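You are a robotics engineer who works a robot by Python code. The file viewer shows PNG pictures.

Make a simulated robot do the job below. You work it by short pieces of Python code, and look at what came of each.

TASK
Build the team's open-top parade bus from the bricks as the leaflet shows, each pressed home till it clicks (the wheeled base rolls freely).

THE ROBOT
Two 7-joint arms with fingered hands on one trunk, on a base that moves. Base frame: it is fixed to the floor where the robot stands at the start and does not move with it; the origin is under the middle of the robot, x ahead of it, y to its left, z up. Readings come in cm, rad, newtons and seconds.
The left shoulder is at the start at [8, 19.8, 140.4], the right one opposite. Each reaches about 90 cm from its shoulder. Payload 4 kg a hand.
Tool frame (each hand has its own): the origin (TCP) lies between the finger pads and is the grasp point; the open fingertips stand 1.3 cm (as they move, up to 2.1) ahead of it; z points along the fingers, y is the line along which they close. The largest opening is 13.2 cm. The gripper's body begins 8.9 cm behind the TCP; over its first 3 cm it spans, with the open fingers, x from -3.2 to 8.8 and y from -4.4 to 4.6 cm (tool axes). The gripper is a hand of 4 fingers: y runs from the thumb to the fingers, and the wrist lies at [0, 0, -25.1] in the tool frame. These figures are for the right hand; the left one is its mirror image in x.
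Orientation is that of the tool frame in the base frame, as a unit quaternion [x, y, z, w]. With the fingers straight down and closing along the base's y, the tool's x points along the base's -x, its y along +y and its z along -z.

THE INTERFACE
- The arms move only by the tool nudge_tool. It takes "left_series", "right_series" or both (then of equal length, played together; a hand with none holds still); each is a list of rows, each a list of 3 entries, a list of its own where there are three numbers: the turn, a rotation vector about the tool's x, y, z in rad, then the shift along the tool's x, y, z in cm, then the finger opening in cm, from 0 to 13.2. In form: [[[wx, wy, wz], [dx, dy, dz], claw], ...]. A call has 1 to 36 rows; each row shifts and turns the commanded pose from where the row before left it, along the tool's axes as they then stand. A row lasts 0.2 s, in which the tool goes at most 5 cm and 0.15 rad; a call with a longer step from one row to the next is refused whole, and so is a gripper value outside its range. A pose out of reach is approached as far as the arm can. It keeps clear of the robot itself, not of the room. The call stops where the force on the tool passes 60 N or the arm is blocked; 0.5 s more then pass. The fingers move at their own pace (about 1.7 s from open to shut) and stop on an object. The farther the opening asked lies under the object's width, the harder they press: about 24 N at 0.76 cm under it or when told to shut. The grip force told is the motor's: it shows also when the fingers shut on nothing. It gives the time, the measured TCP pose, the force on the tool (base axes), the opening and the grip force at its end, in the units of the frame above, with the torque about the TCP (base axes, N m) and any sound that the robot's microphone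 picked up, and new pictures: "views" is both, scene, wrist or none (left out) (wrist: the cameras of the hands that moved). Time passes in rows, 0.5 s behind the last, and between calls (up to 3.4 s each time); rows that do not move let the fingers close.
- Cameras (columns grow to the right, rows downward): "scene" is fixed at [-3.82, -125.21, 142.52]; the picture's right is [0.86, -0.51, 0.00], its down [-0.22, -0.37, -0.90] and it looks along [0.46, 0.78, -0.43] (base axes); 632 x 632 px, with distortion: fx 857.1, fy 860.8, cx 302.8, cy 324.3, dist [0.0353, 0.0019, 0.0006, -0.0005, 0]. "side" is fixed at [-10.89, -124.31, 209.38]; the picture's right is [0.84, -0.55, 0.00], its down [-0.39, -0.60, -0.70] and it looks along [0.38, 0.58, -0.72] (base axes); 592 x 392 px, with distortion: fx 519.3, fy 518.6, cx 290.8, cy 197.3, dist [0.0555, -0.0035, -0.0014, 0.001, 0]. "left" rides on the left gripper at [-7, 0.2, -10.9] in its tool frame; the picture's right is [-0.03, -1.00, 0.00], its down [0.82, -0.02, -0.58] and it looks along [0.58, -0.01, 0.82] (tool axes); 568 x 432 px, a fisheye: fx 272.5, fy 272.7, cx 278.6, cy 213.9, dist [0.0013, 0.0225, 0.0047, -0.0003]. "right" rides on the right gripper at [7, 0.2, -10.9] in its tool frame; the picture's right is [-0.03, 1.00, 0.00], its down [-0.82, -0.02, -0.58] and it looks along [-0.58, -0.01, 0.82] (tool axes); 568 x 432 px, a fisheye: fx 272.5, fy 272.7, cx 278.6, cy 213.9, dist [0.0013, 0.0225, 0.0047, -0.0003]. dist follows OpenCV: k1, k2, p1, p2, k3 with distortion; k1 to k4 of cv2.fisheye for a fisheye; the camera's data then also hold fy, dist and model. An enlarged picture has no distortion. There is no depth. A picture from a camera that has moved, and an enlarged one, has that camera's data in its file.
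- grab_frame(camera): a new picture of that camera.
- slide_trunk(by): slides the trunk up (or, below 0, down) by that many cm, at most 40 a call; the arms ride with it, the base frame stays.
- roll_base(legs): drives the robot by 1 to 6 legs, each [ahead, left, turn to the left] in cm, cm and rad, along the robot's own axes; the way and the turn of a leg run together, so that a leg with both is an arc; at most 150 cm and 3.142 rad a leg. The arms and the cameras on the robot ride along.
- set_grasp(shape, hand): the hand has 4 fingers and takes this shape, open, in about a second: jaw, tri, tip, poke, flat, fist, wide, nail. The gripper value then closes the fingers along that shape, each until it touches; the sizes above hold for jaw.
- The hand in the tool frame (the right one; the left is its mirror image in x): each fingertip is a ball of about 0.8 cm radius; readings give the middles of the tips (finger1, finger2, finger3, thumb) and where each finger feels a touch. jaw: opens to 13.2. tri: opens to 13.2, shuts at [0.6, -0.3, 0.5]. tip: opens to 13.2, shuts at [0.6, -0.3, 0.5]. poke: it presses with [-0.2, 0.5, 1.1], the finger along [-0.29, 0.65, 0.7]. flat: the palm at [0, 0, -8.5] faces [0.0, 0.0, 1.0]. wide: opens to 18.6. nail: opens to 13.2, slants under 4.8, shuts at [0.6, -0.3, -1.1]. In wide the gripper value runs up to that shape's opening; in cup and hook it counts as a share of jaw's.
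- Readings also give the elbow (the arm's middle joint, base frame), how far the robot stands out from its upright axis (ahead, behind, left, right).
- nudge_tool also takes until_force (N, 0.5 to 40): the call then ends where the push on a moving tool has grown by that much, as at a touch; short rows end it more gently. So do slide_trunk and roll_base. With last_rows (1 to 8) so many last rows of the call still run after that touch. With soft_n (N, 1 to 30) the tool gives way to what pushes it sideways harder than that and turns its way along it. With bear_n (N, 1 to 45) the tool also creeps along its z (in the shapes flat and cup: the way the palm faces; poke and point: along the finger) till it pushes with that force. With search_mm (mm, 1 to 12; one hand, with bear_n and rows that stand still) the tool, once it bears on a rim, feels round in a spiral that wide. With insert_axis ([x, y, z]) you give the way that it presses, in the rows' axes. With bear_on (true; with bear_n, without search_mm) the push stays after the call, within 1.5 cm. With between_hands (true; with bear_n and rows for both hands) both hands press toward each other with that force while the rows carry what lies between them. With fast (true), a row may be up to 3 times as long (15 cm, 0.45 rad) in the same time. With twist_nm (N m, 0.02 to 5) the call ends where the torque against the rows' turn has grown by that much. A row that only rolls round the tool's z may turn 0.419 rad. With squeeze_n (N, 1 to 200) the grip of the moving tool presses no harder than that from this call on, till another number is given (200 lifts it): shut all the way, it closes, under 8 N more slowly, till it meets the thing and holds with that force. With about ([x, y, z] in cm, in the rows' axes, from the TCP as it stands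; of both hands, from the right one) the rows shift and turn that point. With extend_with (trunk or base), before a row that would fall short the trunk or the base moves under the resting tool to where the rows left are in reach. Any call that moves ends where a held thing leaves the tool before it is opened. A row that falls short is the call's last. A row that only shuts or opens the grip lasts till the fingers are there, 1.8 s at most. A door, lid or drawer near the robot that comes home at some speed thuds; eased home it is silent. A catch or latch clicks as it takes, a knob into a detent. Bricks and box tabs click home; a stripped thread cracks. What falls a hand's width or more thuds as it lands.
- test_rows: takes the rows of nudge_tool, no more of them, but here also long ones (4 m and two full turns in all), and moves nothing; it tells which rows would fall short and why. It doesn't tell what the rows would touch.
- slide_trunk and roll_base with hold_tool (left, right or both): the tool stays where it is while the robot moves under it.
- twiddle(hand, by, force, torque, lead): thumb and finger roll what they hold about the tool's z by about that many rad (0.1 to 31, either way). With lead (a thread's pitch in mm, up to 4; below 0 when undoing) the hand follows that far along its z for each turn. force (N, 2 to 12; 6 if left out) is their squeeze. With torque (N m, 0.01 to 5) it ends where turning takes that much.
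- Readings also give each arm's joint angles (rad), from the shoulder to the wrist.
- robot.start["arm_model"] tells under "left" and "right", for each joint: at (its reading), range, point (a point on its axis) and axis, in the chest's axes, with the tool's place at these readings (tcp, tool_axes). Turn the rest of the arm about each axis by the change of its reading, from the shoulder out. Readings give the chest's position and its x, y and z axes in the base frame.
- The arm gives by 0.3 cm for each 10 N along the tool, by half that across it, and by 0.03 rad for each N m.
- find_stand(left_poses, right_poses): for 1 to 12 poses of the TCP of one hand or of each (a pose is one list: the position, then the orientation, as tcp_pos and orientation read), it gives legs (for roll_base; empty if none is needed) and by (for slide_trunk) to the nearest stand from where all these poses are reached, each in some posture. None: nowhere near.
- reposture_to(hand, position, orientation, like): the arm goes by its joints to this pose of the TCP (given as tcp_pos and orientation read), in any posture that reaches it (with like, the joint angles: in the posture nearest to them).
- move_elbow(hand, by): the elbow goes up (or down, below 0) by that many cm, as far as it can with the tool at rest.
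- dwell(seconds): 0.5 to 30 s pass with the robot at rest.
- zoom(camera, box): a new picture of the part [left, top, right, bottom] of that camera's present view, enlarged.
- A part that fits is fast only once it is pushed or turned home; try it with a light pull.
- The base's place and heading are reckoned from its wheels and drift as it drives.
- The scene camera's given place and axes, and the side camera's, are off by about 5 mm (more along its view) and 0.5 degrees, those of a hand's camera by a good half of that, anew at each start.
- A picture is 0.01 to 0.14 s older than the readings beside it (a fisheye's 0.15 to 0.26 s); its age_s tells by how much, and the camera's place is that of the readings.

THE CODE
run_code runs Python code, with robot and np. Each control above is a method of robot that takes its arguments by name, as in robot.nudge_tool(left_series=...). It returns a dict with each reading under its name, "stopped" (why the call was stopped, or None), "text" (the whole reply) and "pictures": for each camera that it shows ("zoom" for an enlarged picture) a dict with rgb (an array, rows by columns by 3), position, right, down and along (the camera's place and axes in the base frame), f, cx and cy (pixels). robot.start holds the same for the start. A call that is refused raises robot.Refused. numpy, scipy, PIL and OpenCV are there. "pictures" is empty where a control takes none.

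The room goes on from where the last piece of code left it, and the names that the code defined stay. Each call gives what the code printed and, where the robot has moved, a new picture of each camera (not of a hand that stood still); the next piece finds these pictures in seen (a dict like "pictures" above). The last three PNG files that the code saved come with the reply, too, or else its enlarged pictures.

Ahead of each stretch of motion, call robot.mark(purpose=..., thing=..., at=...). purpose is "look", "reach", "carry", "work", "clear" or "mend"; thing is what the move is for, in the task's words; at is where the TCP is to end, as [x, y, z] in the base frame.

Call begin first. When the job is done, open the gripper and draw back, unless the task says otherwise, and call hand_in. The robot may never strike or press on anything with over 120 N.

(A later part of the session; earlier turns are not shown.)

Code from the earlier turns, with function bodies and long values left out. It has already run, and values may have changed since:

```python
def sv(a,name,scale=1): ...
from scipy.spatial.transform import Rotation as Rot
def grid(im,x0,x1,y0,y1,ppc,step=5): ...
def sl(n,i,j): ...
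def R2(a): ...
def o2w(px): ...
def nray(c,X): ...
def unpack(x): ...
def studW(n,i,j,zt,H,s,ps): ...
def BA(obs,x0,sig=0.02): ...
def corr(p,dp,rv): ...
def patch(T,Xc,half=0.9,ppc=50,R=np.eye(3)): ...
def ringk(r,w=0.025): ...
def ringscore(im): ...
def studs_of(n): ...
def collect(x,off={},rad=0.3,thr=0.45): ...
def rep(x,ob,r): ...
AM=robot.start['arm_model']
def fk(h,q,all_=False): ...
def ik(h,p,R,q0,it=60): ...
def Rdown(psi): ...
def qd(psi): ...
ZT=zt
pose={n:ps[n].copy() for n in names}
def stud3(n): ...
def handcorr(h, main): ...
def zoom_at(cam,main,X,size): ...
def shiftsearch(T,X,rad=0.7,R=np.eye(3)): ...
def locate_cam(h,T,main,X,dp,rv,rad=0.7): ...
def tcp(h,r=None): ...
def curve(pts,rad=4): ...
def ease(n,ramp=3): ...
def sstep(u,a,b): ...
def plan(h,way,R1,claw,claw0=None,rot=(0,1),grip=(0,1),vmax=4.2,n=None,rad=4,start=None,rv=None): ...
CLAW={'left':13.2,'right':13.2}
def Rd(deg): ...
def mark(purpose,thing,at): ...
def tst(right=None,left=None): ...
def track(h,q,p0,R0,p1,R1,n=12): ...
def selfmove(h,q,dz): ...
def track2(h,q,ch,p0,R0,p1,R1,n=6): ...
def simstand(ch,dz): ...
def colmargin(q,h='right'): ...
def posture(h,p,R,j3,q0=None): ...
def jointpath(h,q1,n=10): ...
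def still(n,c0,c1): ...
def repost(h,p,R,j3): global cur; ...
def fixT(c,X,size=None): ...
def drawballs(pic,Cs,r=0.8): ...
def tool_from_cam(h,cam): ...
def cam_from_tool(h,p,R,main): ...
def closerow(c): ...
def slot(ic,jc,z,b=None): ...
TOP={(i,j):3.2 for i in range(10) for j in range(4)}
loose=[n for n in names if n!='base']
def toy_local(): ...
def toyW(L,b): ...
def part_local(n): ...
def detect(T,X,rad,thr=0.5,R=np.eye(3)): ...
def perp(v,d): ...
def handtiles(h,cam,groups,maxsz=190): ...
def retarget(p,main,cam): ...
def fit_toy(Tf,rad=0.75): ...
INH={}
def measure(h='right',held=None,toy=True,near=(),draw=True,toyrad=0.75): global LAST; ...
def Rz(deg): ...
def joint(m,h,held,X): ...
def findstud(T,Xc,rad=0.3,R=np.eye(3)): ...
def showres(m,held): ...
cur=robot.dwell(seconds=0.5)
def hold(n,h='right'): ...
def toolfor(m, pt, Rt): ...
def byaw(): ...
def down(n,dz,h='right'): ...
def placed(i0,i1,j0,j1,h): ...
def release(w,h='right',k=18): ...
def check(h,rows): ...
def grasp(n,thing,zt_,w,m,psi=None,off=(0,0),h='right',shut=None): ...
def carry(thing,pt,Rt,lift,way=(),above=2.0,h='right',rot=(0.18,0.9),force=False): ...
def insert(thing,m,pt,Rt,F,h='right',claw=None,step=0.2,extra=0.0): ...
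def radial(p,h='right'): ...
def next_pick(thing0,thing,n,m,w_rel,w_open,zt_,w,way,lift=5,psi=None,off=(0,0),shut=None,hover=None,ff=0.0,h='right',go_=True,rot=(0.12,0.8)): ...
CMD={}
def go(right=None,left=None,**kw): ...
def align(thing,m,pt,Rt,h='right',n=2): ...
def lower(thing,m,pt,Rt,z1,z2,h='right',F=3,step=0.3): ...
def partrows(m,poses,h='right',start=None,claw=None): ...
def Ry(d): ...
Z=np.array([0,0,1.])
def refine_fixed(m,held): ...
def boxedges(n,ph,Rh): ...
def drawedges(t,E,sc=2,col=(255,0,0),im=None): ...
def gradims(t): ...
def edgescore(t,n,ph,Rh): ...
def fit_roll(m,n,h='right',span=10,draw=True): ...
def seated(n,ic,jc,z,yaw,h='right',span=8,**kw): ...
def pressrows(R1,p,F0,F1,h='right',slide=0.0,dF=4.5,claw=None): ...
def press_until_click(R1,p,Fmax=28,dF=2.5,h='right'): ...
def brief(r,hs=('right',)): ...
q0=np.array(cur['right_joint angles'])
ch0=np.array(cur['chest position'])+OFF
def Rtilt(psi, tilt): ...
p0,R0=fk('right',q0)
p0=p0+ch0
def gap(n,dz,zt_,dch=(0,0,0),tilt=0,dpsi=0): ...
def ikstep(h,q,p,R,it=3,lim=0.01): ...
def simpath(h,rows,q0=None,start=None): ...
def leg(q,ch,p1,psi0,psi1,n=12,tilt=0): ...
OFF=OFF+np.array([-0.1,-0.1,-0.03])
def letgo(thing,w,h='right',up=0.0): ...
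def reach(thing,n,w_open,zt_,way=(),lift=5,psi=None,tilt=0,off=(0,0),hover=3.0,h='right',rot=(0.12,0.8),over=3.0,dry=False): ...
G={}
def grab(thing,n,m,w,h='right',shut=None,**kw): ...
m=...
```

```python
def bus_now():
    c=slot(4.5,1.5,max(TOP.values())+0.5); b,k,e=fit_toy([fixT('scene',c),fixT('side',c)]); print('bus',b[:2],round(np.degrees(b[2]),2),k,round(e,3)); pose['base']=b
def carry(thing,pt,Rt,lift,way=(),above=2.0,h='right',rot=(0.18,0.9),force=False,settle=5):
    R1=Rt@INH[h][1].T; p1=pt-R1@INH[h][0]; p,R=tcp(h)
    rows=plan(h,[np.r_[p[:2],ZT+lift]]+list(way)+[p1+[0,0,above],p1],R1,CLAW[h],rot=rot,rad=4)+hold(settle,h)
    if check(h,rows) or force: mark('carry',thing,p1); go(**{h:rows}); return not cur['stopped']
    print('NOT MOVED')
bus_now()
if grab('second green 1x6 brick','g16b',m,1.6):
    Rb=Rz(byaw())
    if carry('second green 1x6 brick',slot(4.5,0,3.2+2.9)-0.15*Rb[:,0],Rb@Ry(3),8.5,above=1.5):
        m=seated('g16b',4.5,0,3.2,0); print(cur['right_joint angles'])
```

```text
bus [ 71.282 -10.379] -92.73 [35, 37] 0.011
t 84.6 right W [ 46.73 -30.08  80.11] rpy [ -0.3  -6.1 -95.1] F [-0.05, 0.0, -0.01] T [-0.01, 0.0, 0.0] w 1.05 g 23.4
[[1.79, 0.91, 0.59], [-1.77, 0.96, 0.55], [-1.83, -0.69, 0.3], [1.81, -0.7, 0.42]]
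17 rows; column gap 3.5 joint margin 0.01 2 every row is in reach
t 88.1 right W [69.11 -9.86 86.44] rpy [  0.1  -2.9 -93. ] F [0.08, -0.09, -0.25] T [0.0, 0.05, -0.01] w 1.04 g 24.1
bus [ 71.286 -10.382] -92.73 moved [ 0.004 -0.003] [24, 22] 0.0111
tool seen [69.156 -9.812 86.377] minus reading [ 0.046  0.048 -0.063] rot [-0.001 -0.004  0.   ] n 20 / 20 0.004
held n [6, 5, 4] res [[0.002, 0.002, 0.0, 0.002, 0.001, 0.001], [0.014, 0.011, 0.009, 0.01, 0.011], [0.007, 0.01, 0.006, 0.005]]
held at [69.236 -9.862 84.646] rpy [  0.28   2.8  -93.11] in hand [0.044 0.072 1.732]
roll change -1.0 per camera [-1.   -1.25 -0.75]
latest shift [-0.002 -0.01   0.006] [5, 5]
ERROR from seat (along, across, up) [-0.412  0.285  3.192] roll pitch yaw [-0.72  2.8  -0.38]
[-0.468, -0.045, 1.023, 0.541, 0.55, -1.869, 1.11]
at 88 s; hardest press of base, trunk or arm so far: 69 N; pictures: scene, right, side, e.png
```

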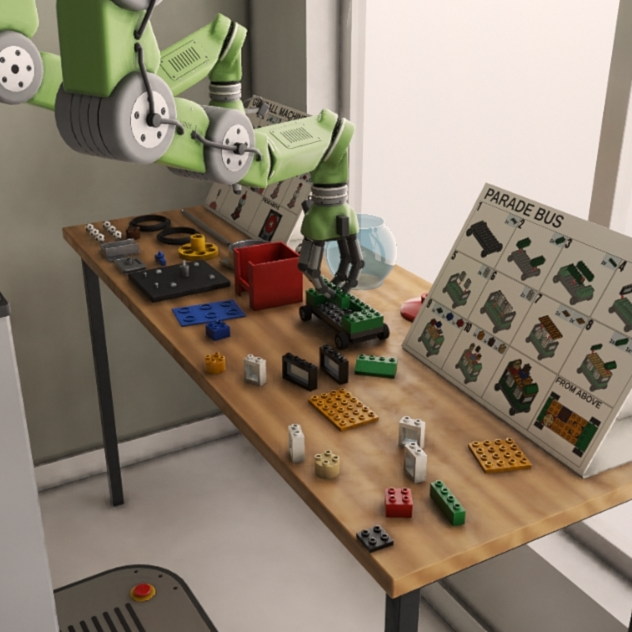

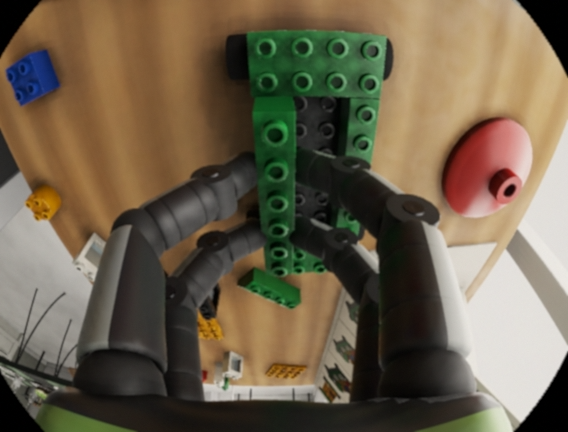

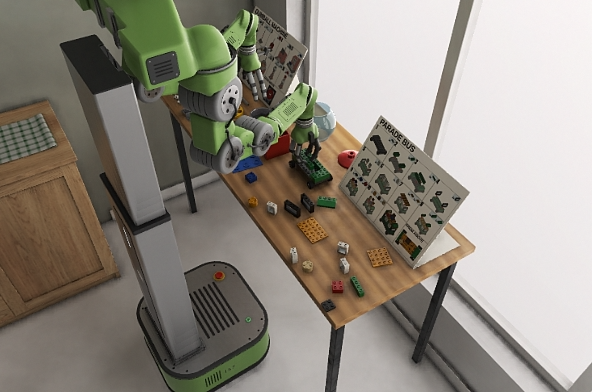

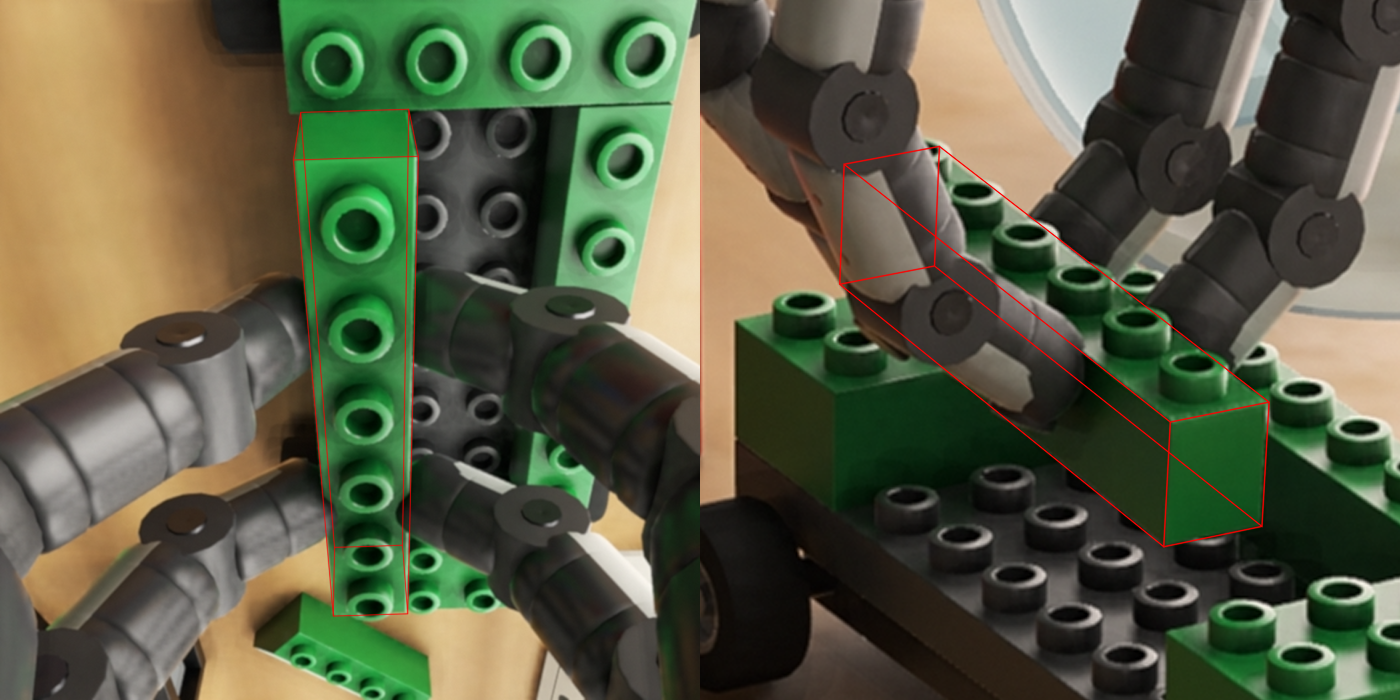

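```python
s0=slot(4.5,0,3.2); Rb=Rz(byaw()); a=Rb[:,0]
poses=[(s0-0.3*a+2.9*Z+0.1*Rb[:,1],Rb@Ry(3)),(s0-0.18*a+2.4*Z,Rb@Ry(3)),(s0-0.18*a+2.05*Z,Rb@Ry(3)),(s0-0.15*a+1.88*Z,Rb@Ry(3)),(s0+0.05*a+1.88*Z,Rb@Ry(3)),(s0+0.18*a+1.86*Z,Rb@Ry(3)),(s0+0.2*a+1.75*Z,Rb@Ry(2.4)),(s0+0.2*a+1.5*Z,Rb@Ry(1.2))]+[(s0+0.18*a+z*Z,Rb) for z in(1.15,0.8,0.6)]
mark('carry','second green 1x6 brick',toolfor(m,s0+0.6*Z,Rb)[0]); go(partrows(m,poses)+hold(6),until_force=5)
m=seated('g16b',4.5,0,3.2,0,span=4)
```

```text
t 91.7 right W [ 68.69 -10.34  83.81] rpy [  0.6  -5.5 -92.5] F [0.04, 0.0, -0.21] T [-0.02, 0.01, -0.04] w 1.05 g 24.3
bus [ 71.274 -10.616] -92.71 moved [-0.012 -0.234] [15, 17] 0.0111
tool seen [ 68.82  -10.391  83.812] minus reading [ 0.13  -0.051  0.002] rot [-0.001 -0.005  0.   ] n 23 / 23 0.0032
held n [6, 5, 5] res [[0.002, 0.002, 0.0, 0.002, 0.002, 0.001], [0.022, 0.018, 0.013, 0.011, 0.017], [0.014, 0.011, 0.007, 0.002, 0.005]]
held at [ 68.856 -10.527  82.081] rpy [ -0.14   0.01 -92.57] in hand [0.034 0.014 1.737]
roll change -0.5 per camera [ 0.25 -0.5  -1.  ]
latest shift [ 0.01   0.003 -0.003] [5, 5]
ERROR from seat (along, across, up) [ 0.023 -0.031  0.617] roll pitch yaw [-0.64  0.01  0.14]
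at 92 s; hardest press of base, trunk or arm so far: 69 N; pictures: scene, right, side, e.png
```

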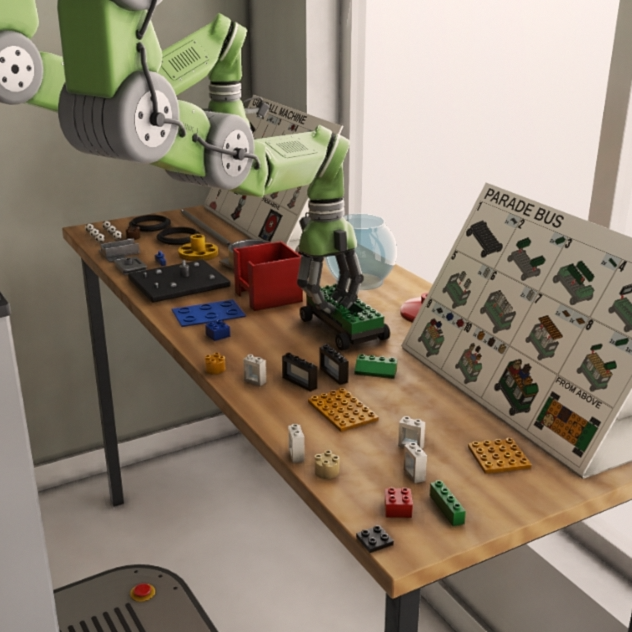

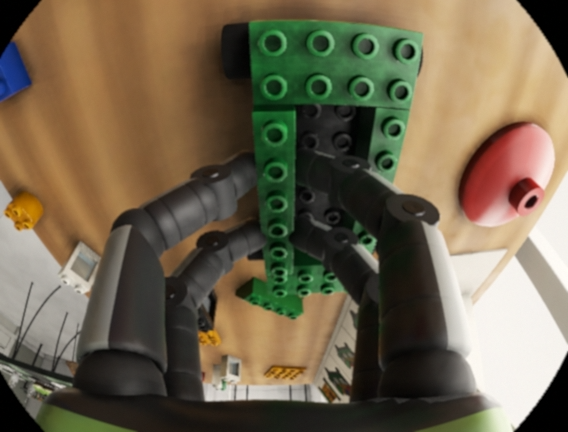

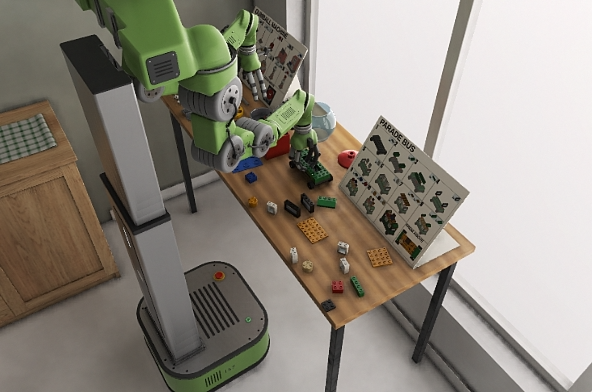

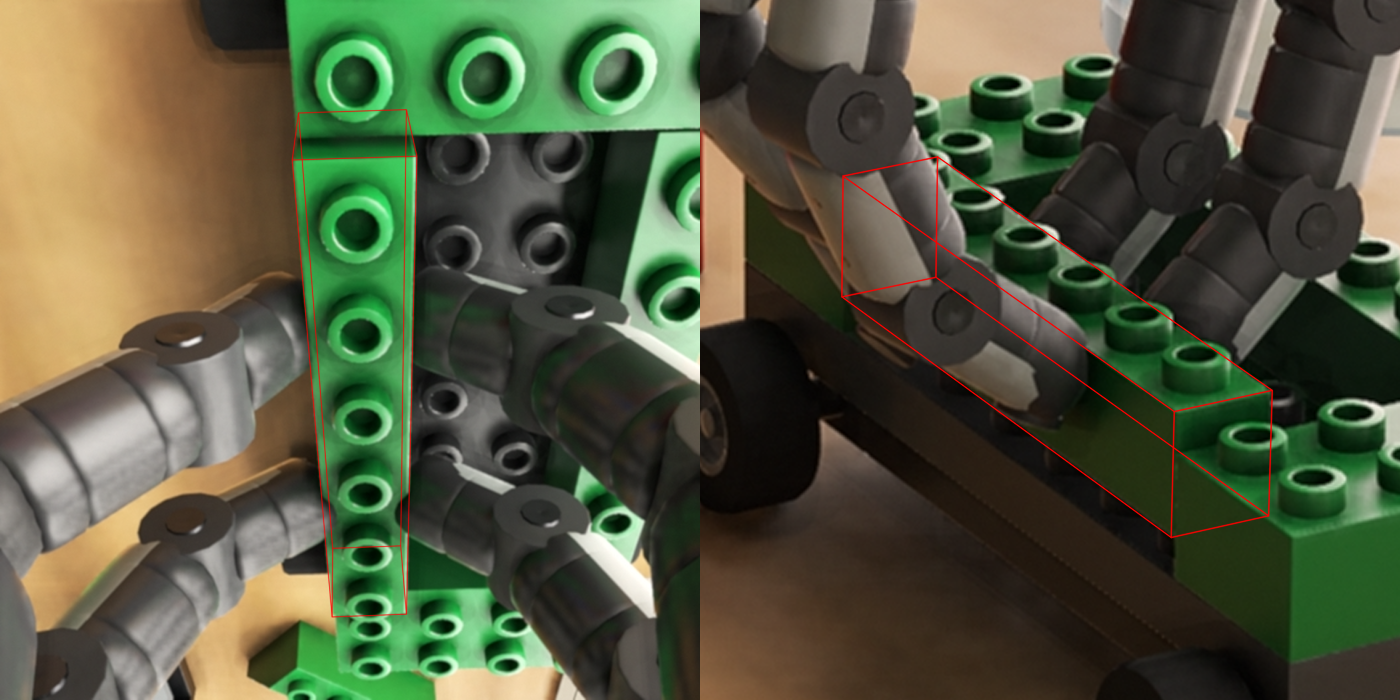

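```python
def engage(thing,m,n,ic,jc,z,yaw,h='right',F=3):
    s0=slot(ic,jc,z); Rb=Rz(byaw()+yaw); z0=m['ph'][2]-s0[2]
    zs=([min(z0,0.6)]*2 if np.hypot(*m['err'][:2])>0.05 or z0>0.75 else [])+[0.45,0.32]
    p1,R1=toolfor(m,s0+0.32*Z,Rb); mark('work',thing,p1-0.32*Z)
    go(**{h:partrows(m,[(s0+zz*Z,Rb) for zz in zs],h)+pressrows(R1,p1,0,F,h)+hold(3,h)})
    m=seated(n,ic,jc,z,yaw,h,span=5); m['caught']=bool(np.hypot(*m['err'][:2])<0.075 and m['err'][2]<0.36 and np.abs(m['rpy']).max()<2.5); print('CAUGHT' if m['caught'] else 'NOT CAUGHT'); return m
def home(thing,m,n,ic,jc,z,yaw,studs,h='right',more=True):
    F0=max(cur[h+'_mean force'][2],0); F1=2.25*studs; sl_=max(m['err'][2],0)
    lat=m['R'].T@(np.r_[cur[h+'_mean force'][:2],0]*0.01)
    rows=pressrows(m['R'],m['p'],F0,F1,h,slide=sl_)+pressrows(m['R'],m['p'],F1,F1+3.5,h)+hold(3,h); rows[0]=[rows[0][0],(np.array(rows[0][1])+lat).tolist(),rows[0][2]]
    mark('work',thing,m['p']-sl_*Z); go(**{h:rows}); ck='click' in cur['text']
    if not ck and more and not cur['stopped']: ck=press_until_click(m['R'],m['p'],F1+8,h=h)
    m=seated(n,ic,jc,z,yaw,h,span=4); m['click']=ck; print('CLICK' if ck else 'NO CLICK'); return m
T_='second green 1x6 brick'
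m=engage(T_,m,'g16b',4.5,0,3.2,0)
if m['caught']: m=home(T_,m,'g16b',4.5,0,3.2,0,6)
```

```text
t 93.0 right W [ 68.97 -10.25  83.55] rpy [  1.6  -5.5 -92.5] F [-1.23, -0.06, 4.98] T [0.02, 0.04, 0.0] w 1.08 g 24.2
bus [ 71.277 -10.562] -92.73 moved [0.003 0.054] [15, 16] 0.0102
tool seen [ 68.926 -10.308  83.584] minus reading [-0.044 -0.058  0.034] rot [-0.001 -0.005 -0.001] n 22 / 22 0.0025
held n [6, 5, 5] res [[0.003, 0.002, 0.0, 0.002, 0.001, 0.002], [0.019, 0.014, 0.017, 0.015, 0.016], [0.01, 0.009, 0.004, 0.003, 0.003]]
held at [ 68.971 -10.447  81.879] rpy [  0.31  -0.08 -92.66] in hand [ 0.029 -0.004  1.71 ]
roll change -0.25 per camera [-4.75  0.   -1.  ]
latest shift [ 0.01   0.001 -0.002] [5, 5]
ERROR from seat (along, across, up) [-0.006  0.091  0.417] roll pitch yaw [ 0.06 -0.08  0.08]
NOT CAUGHT
at 93 s; hardest press of base, trunk or arm so far: 69 N; pictures: scene, side, e.png
```

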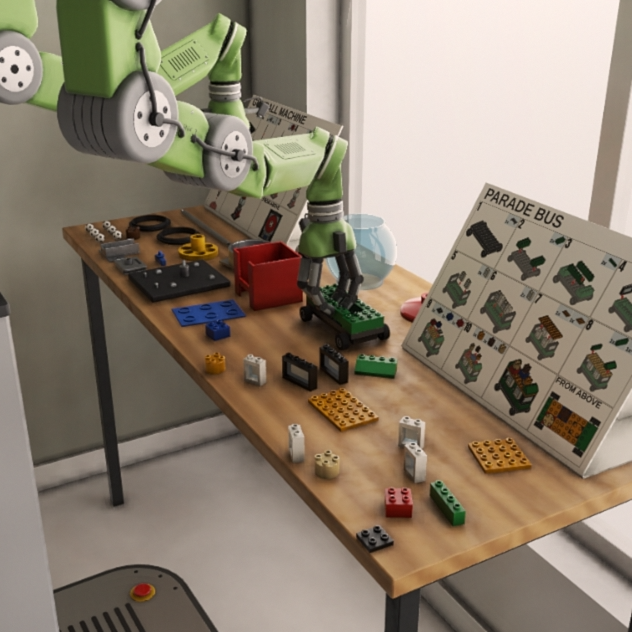

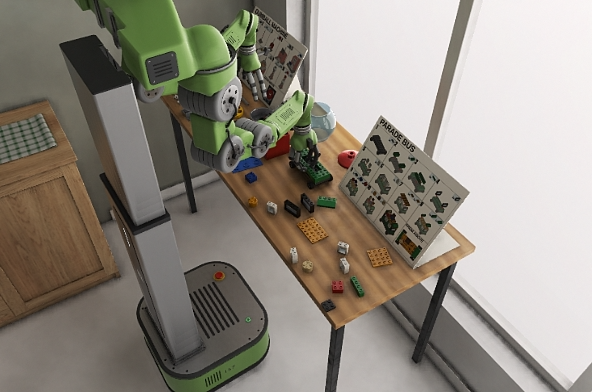

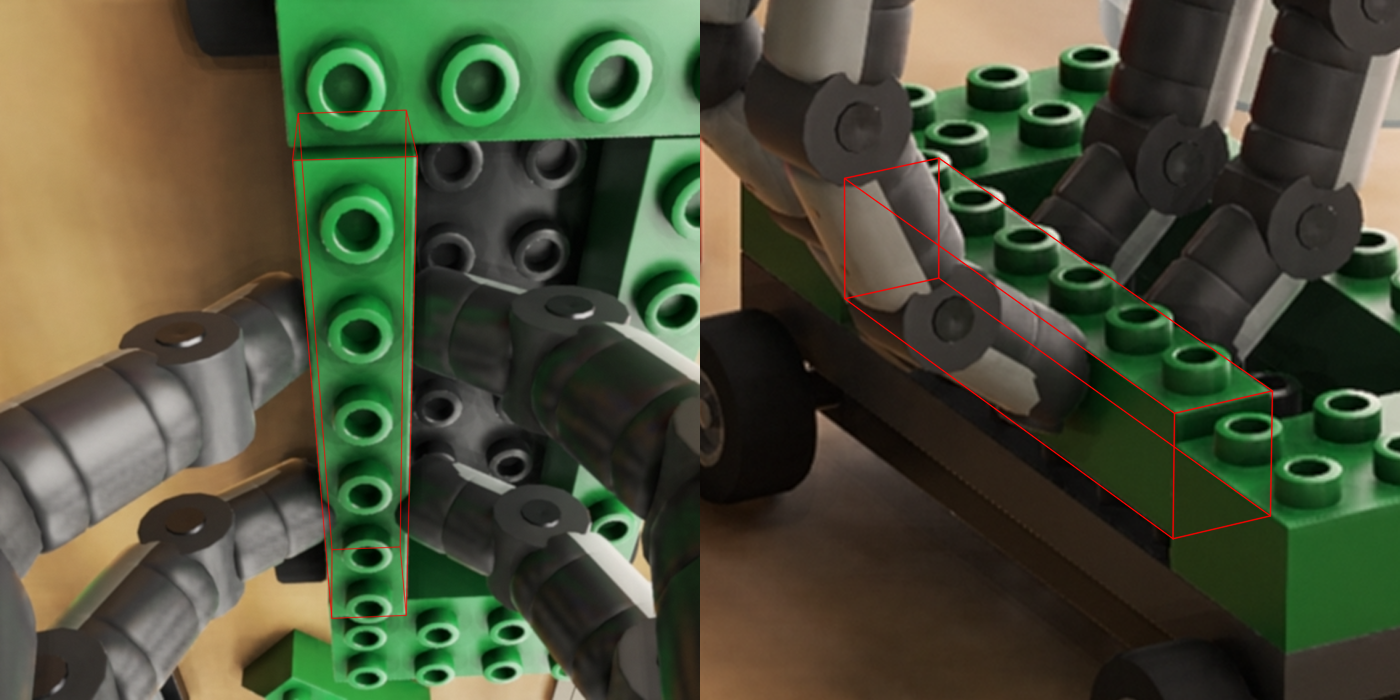

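```python
def slidein(thing,m,n,ic,jc,z,yaw,h='right',gain=1.0,extra=0.07):
    Rb=Rz(byaw()); e=Rb@np.r_[m['err'][:2],0]; F=np.array(cur[h+'_mean force']); ne=np.linalg.norm(e)
    d=-e*gain-e/ne*extra+np.r_[F[:2],0]*0.02
    rows=pressrows(m['R'],m['p'],F[2],3.0,h)+[[[0,0,0],(m['R'].T@d/3).tolist(),CLAW[h]]]*3+hold(3,h)
    mark('work',thing,m['p']-e); go(**{h:rows})
    m=seated(n,ic,jc,z,yaw,h,span=5); m['caught']=bool(np.hypot(*m['err'][:2])<0.075 and m['err'][2]<0.37 and np.abs(m['rpy']).max()<2.5); print('CAUGHT' if m['caught'] else 'NOT CAUGHT'); return m
m=slidein(T_,m,'g16b',4.5,0,3.2,0)
if m['caught']: m=home(T_,m,'g16b',4.5,0,3.2,0,6)
```

```text
t 94.5 right W [ 68.81 -10.48  83.6 ] rpy [  1.7  -5.4 -92.5] F [1.1, -0.25, 3.27] T [0.0, -0.03, 0.01] w 1.07 g 23.9
bus [ 71.273 -10.656] -92.72 moved [-0.004 -0.094] [15, 15] 0.0103
tool seen [ 68.901 -10.401  83.595] minus reading [ 0.091  0.079 -0.005] rot [-0.002 -0.004 -0.001] n 22 / 22 0.0029
held n [6, 5, 5] res [[0.002, 0.001, 0.001, 0.002, 0.001, 0.001], [0.013, 0.014, 0.012, 0.012, 0.015], [0.01, 0.003, 0.004, 0.008, 0.008]]
held at [ 68.934 -10.536  81.884] rpy [  0.08  -0.03 -92.63] in hand [ 0.032 -0.017  1.716]
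roll change 0.75 per camera [-4.5   0.5   0.75]
latest shift [ 0.009  0.004 -0.004] [5, 5]
ERROR from seat (along, across, up) [-0.013  0.097  0.42 ] roll pitch yaw [ 0.83 -0.03  0.09]
NOT CAUGHT
at 95 s; hardest press of base, trunk or arm so far: 69 N; pictures: scene, side, e.png
```

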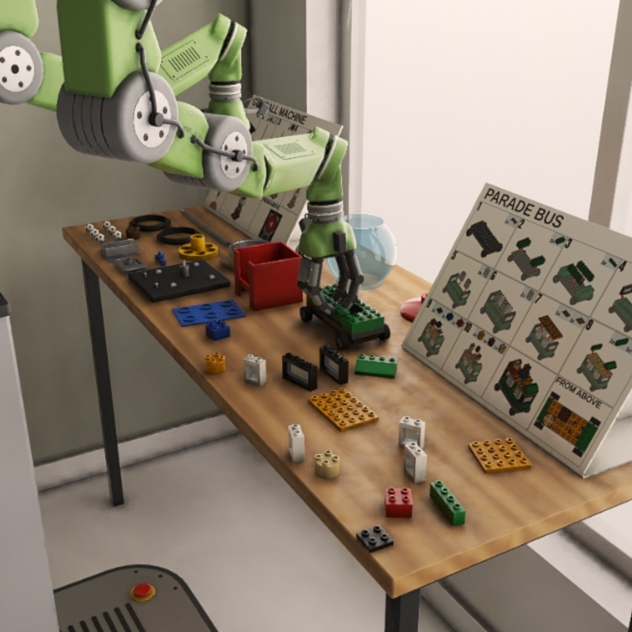

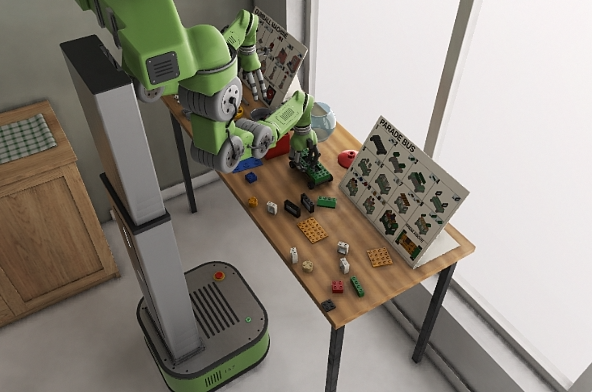

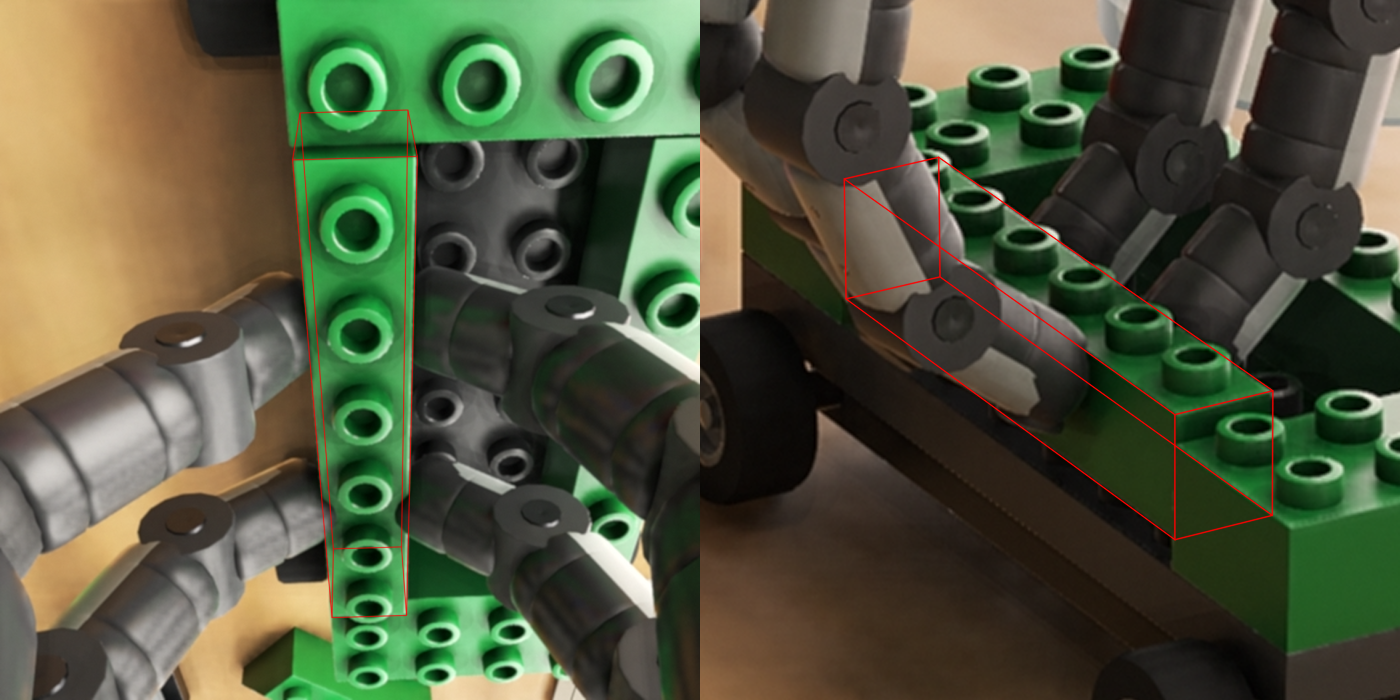

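```python
KL=1/15
def reseat(thing,m,n,ic,jc,z,yaw,h='right'):
    Rb=Rz(byaw()); e=Rb@np.r_[m['err'][:2],0]; F=np.array(cur[h+'_mean force']); ne=np.linalg.norm(e)
    d=-e-e/ne*0.03+np.r_[F[:2],0]*KL; R=m['R']; c=CLAW[h]
    rows=pressrows(R,m['p'],F[2],0.3,h)+[[[0,0,0],(R.T@d).tolist(),c]]+hold(2,h)+[[[0,0,0],(R.T@(-0.1*Z)).tolist(),c]]+pressrows(R,m['p'],0.3,2.5,h)+hold(3,h)
    mark('work',thing,m['p']-e); go(**{h:rows})
    m=seated(n,ic,jc,z,yaw,h,span=3); m['caught']=bool(np.hypot(*m['err'][:2])<0.075 and m['err'][2]<0.37 and np.abs(m['rpy']).max()<2.5); print('CAUGHT' if m['caught'] else 'NOT CAUGHT'); return m
m=reseat(T_,m,'g16b',4.5,0,3.2,0)
if m['caught']: m=home(T_,m,'g16b',4.5,0,3.2,0,6)
```

```text
t 96.4 right W [ 68.68 -10.22  83.5 ] rpy [  1.8  -5.6 -92.5] F [1.44, -0.15, 4.86] T [0.0, -0.04, 0.02] w 1.07 g 23.9
bus [ 71.202 -10.591] -92.56 moved [-0.072  0.064] [15, 14] 0.0101
tool seen [ 68.721 -10.349  83.488] minus reading [ 0.041 -0.129 -0.012] rot [-0.    -0.003 -0.   ] n 22 / 22 0.0028
held n [6, 5, 5] res [[0.002, 0.002, 0.001, 0.002, 0.002, 0.001], [0.013, 0.017, 0.015, 0.013, 0.017], [0.008, 0.007, 0.002, 0.008, 0.005]]
held at [ 68.783 -10.485  81.786] rpy [  0.95  -0.06 -92.57] in hand [0.032 0.009 1.708]
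roll change 0.0 per camera [-0.5   0.25  0.25]
latest shift [ 0.006 -0.001  0.   ] [5, 5]
ERROR from seat (along, across, up) [ 0.003 -0.014  0.326] roll pitch yaw [ 0.95 -0.06 -0.02]
CAUGHT
t 98.1 right W [ 68.68 -10.3   83.21] rpy [  2.2  -5.3 -92.5] F [-0.23, -0.06, 17.83] T [0.07, -0.12, 0.01] w 1.1 g 24.0
t 98.8 right W [ 68.67 -10.29  83.2 ] rpy [  2.3  -5.2 -92.5] F [1.06, -0.17, 18.17] T [0.05, -0.1, -0.02] w 1.11 g 24.5
t 99.5 right W [ 68.66 -10.28  83.19] rpy [  2.5  -5.1 -92.7] F [1.49, -0.18, 19.31] T [0.08, -0.15, -0.01] w 1.11 g 23.9
t 100.2 right W [ 68.66 -10.32  83.16] rpy [  2.6  -5.1 -92.7] F [2.18, -0.02, 21.24] T [0.11, -0.13, -0.03] w 1.14 g 24.0
t 100.9 right W [ 68.72 -10.27  83.22] rpy [  2.5  -5.  -92.6] F [1.13, 0.12, 24.65] T [0.1, -0.15, -0.06] w 1.17 g 24.4
bus [ 71.207 -10.51 ] -92.58 moved [0.005 0.081] [16, 13] 0.0114
tool seen [ 68.714 -10.281  83.142] minus reading [-0.006 -0.011 -0.078] rot [-0.002 -0.004 -0.002] n 22 / 22 0.0023
held n [6, 4, 3] res [[0.003, 0.0, 0.0, 0.003, 0.001, 0.001], [0.008, 0.007, 0.011, 0.017], [0.007, 0.009, 0.02]]
held at [ 68.756 -10.411  81.517] rpy [  1.78   0.19 -92.57] in hand [ 0.017 -0.031  1.63 ]
roll change 1.0 per camera [ 0.75  1.   -3.  ]
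latest shift [-0.    -0.001  0.003] [5, 5]
ERROR from seat (along, across, up) [ 0.012 -0.013  0.062] roll pitch yaw [2.78 0.19 0.02]
NO CLICK
at 101 s; hardest press of base, trunk or arm so far: 69 N; pictures: scene, right, side, e.png
```

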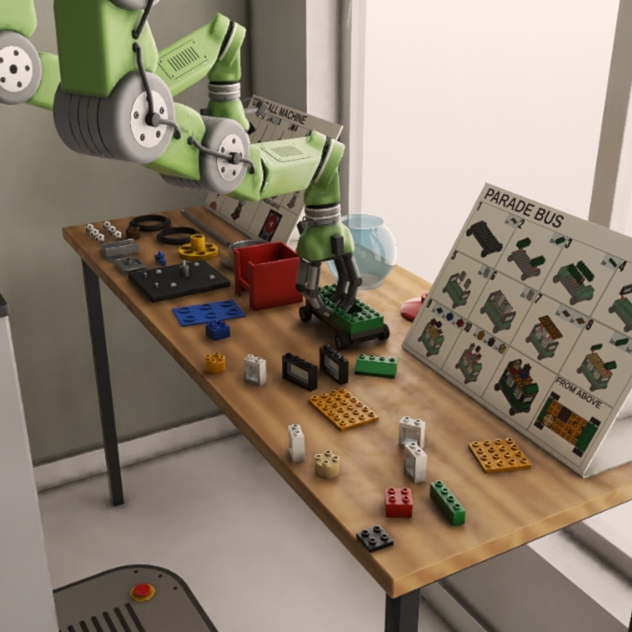

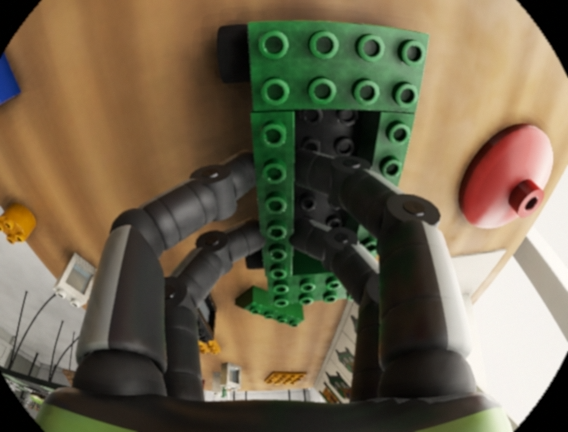

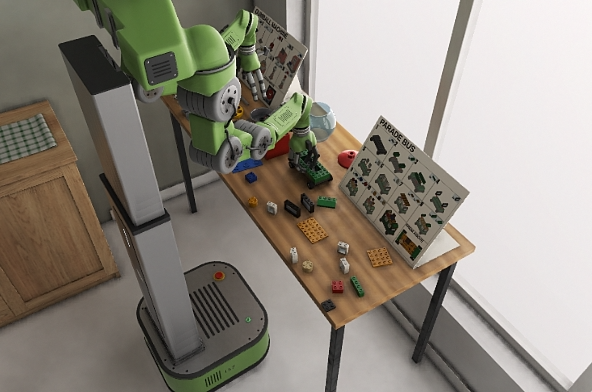

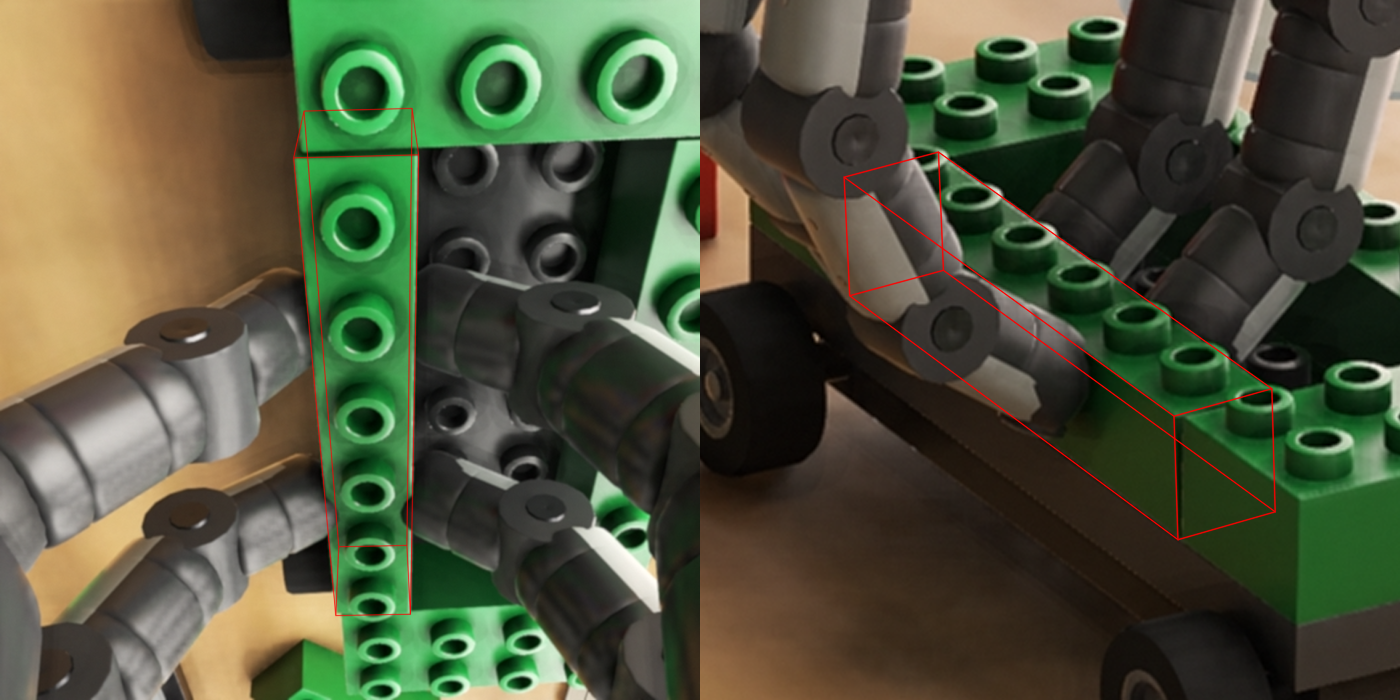

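```python
p_,R_=m['p'].copy(),m['R'].copy(); s0=slot(4.5,0,3.2)
mark('mend',T_,s0+2.0*Z)
F=cur['right_mean force']; rows=pressrows(R_,p_,F[2],0,dF=9)+closerow(2.3); CLAW['right']=2.3
g=s0+2.02*Z; Rg=Rd(byaw())
rows+=plan('right',[g],Rg,2.3,start=(p_,R_),n=2)+hold(1)+closerow(0.2)+closerow(0.2); CLAW['right']=0.2
go(rows+hold(1))
INH['right']=(Rg.T@(s0+0.05*Z-g),Rg.T@Rz(byaw()))
m=seated('g16b',4.5,0,3.2,0,span=4); print(cur['right_touch'])
```

```text
t 104.4 right W [ 68.82 -10.3   83.55] rpy [ -0.9  -0.7 -92.3] F [0.04, -0.09, 0.19] T [0.0, -0.02, 0.02] w 1.25 g 24.6
bus [ 71.424 -10.52 ] -93.1 moved [ 0.217 -0.01 ] [15, 15] 0.0188
tool seen [ 68.993 -10.28   83.46 ] minus reading [ 0.173  0.02  -0.09 ] rot [-0.    -0.008 -0.003] n 21 / 21 0.0038
held n [6, 4, 2] res [[0.002, 0.002, 0.003, 0.004, 0.002, 0.004], [0.032, 0.035, 0.036, 0.038], [0.021, 0.02]]
held at [ 68.894 -10.352  81.555] rpy [ -0.37   0.48 -93.09] in hand [-0.051 -0.082  1.906]
roll change 3.5 per camera [ 3.5  3.5 -1.5]
latest shift [-0.007 -0.048  0.035] [4, 4]
ERROR from seat (along, across, up) [0.018 0.002 0.133] roll pitch yaw [3.13 0.48 0.01]
[[1.74, 0.81, 0.42], [-1.71, 0.78, 0.52], [-1.82, -0.81, 0.51], [1.85, -0.65, 0.4]]
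at 104 s; hardest press of base, trunk or arm so far: 69 N; pictures: scene, right, side, e.png
```

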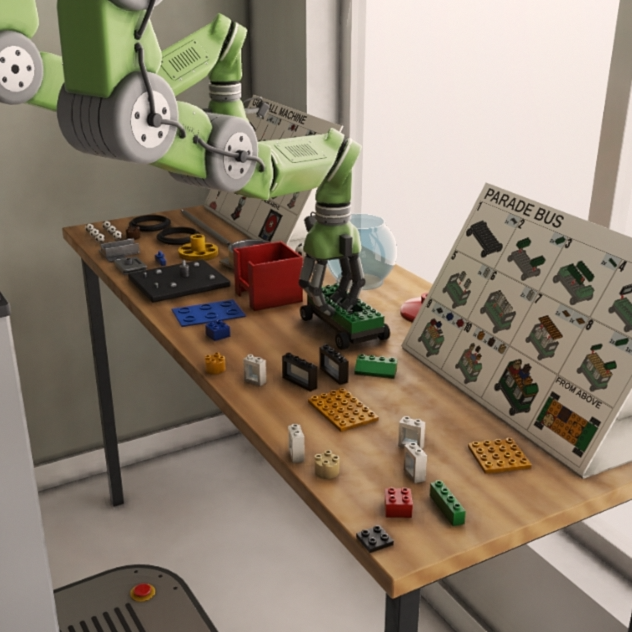

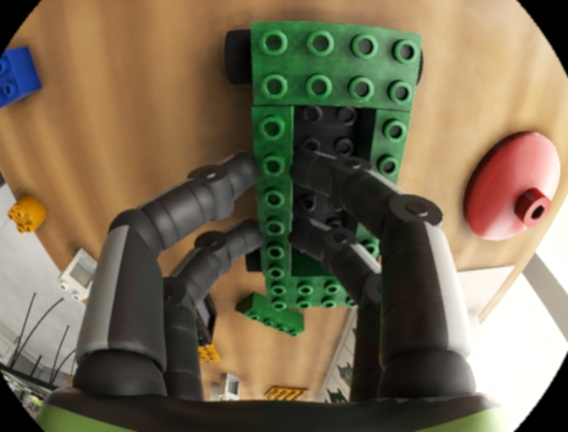

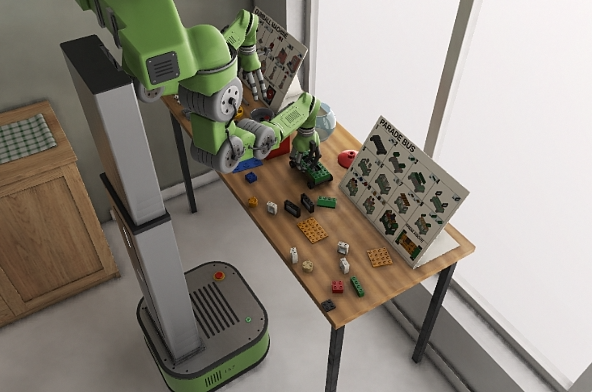

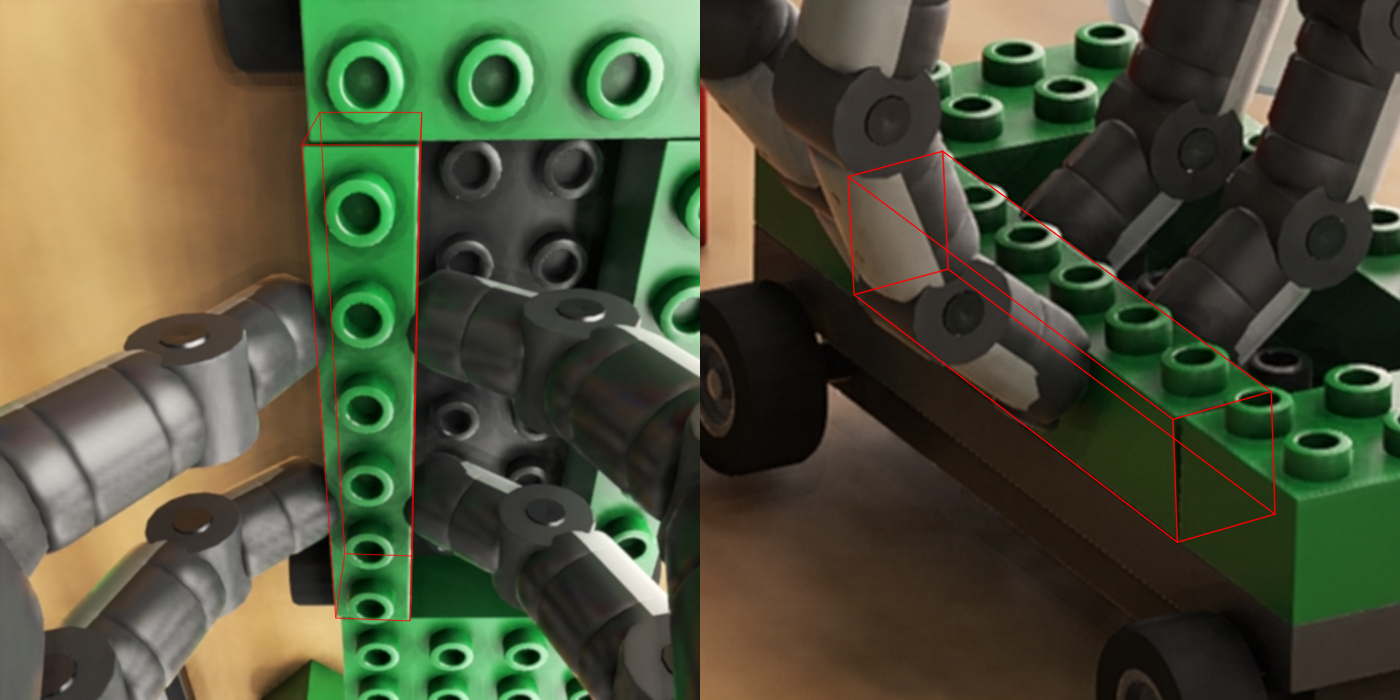

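```python
s0=slot(4.5,0,3.2); Rb=Rz(byaw()); p1,R1=toolfor(m,m['ph']-0.06*Z,Rb)
mark('work',T_,p1-0.06*Z)
go(partrows(m,[(m['ph']-0.06*Z,m['Rh'])])+pressrows(m['R'],m['p'],0,6)+partrows(m,[(m['ph'],Rb)])+pressrows(R1,p1,6,18)+hold(3))
ck='click' in cur['text']
m=seated('g16b',4.5,0,3.2,0,span=4)
```

```text
t 106.5 right W [ 68.91 -10.36  83.24] rpy [ -3.9  -0.9 -92.2] F [2.19, -0.37, 14.57] T [0.0, -0.05, -0.01] w 1.28 g 24.1
  > heard: click
bus [ 71.298 -10.61 ] -93.22 moved [-0.126 -0.09 ] [14, 13] 0.0107
tool seen [ 68.94  -10.364  83.255] minus reading [ 0.03  -0.004  0.015] rot [-0.002 -0.003 -0.002] n 21 / 21 0.0024
held n [6, 4, 4] res [[0.001, 0.001, 0.001, 0.001, 0.002, 0.001], [0.015, 0.016, 0.01, 0.014], [0.009, 0.007, 0.004, 0.006]]
held at [ 68.895 -10.479  81.455] rpy [ -0.17  -0.07 -93.21] in hand [-0.086  0.077  1.801]
roll change 0.25 per camera [ 0.25 -0.5  -1.75]
latest shift [ 0.008 -0.    -0.001] [4, 5]
ERROR from seat (along, across, up) [ 0.004  0.011 -0.006] roll pitch yaw [ 0.08 -0.07  0.01]
at 107 s; hardest press of base, trunk or arm so far: 69 N; pictures: scene, right, side, e.png
```

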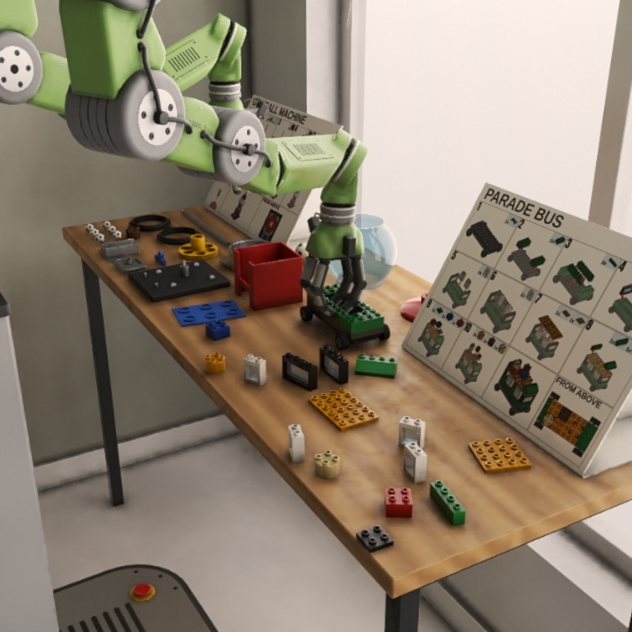

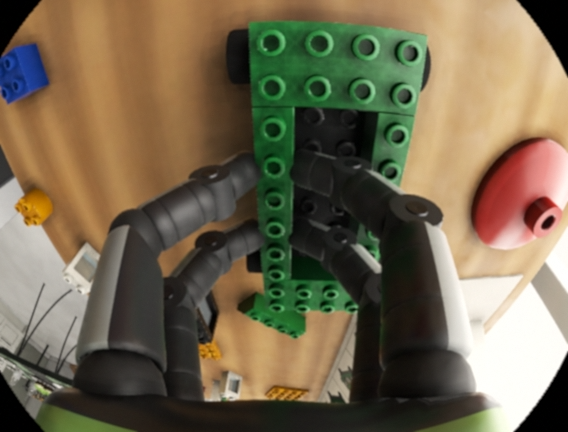

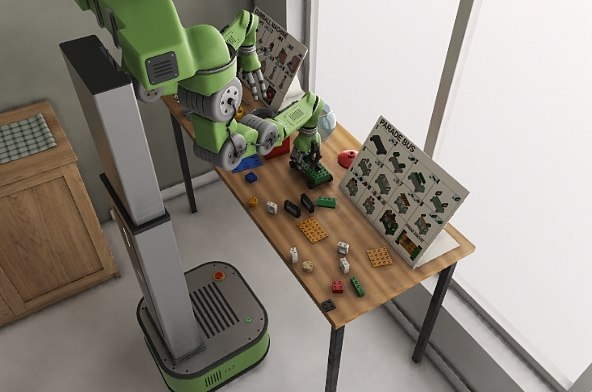

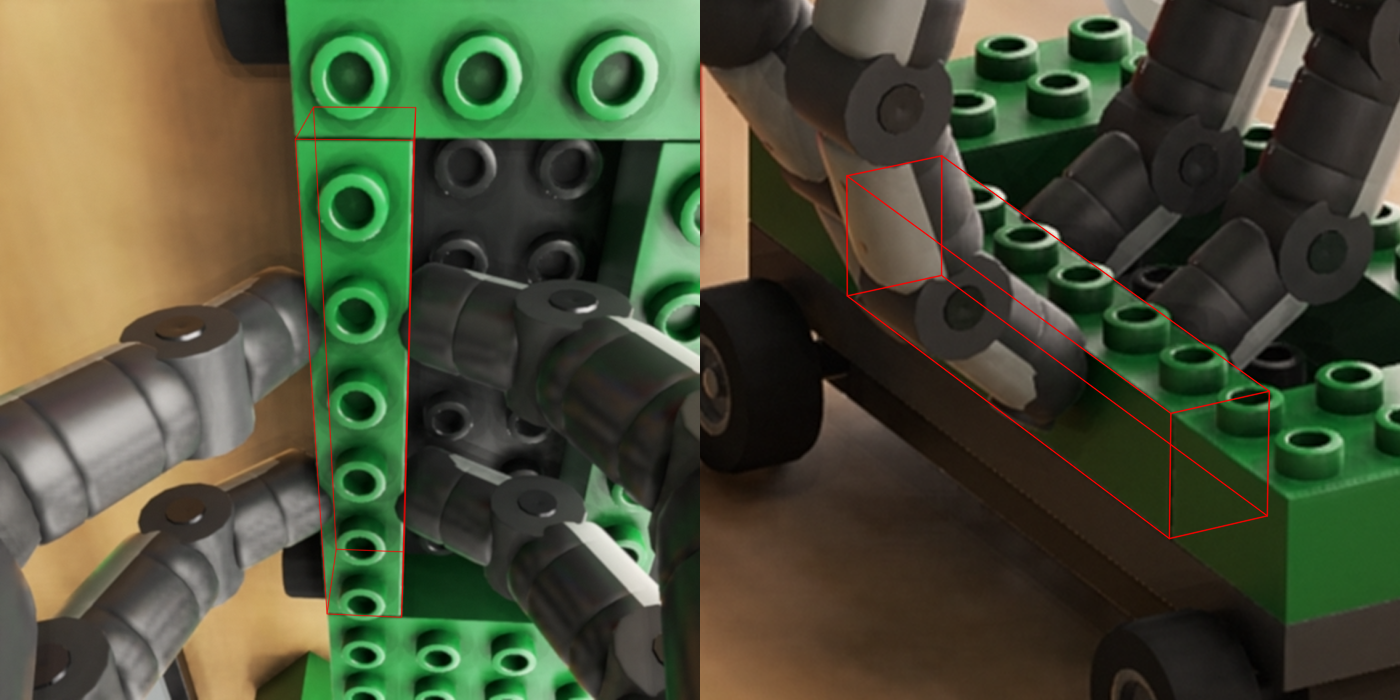

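```python
placed(2,7,0,0,1.92)
F=cur['right_mean force']; R_=m['R']; p_=m['p']
rows=pressrows(R_,p_,F[2],0,dF=7); rows[0]=[rows[0][0],(np.array(rows[0][1])+R_.T@np.r_[F[:2],0]*0.04).tolist(),rows[0][2]]
up=[[[0,0,0],(R_.T@(0.45*Z)).tolist(),0.2]]*2
mark('work',T_,p_+0.8*Z); go(rows+up+hold(10))
ts=fixT('scene',slot(4.5,1.5,3)); sv(ts['rgb'],'a.png',1.6)
print(cur['left_mean force'])
```

```text
t 109.6 right W [ 68.93 -10.47  84.24] rpy [ -4.5  -1.1 -92.3] F [-0.03, 0.05, -1.24] T [-0.02, 0.04, 0.0] w 1.27 g 24.3
[0.02, 0.15, -0.12]
at 110 s; hardest press of base, trunk or arm so far: 69 N; pictures: scene, right, side, a.png
```

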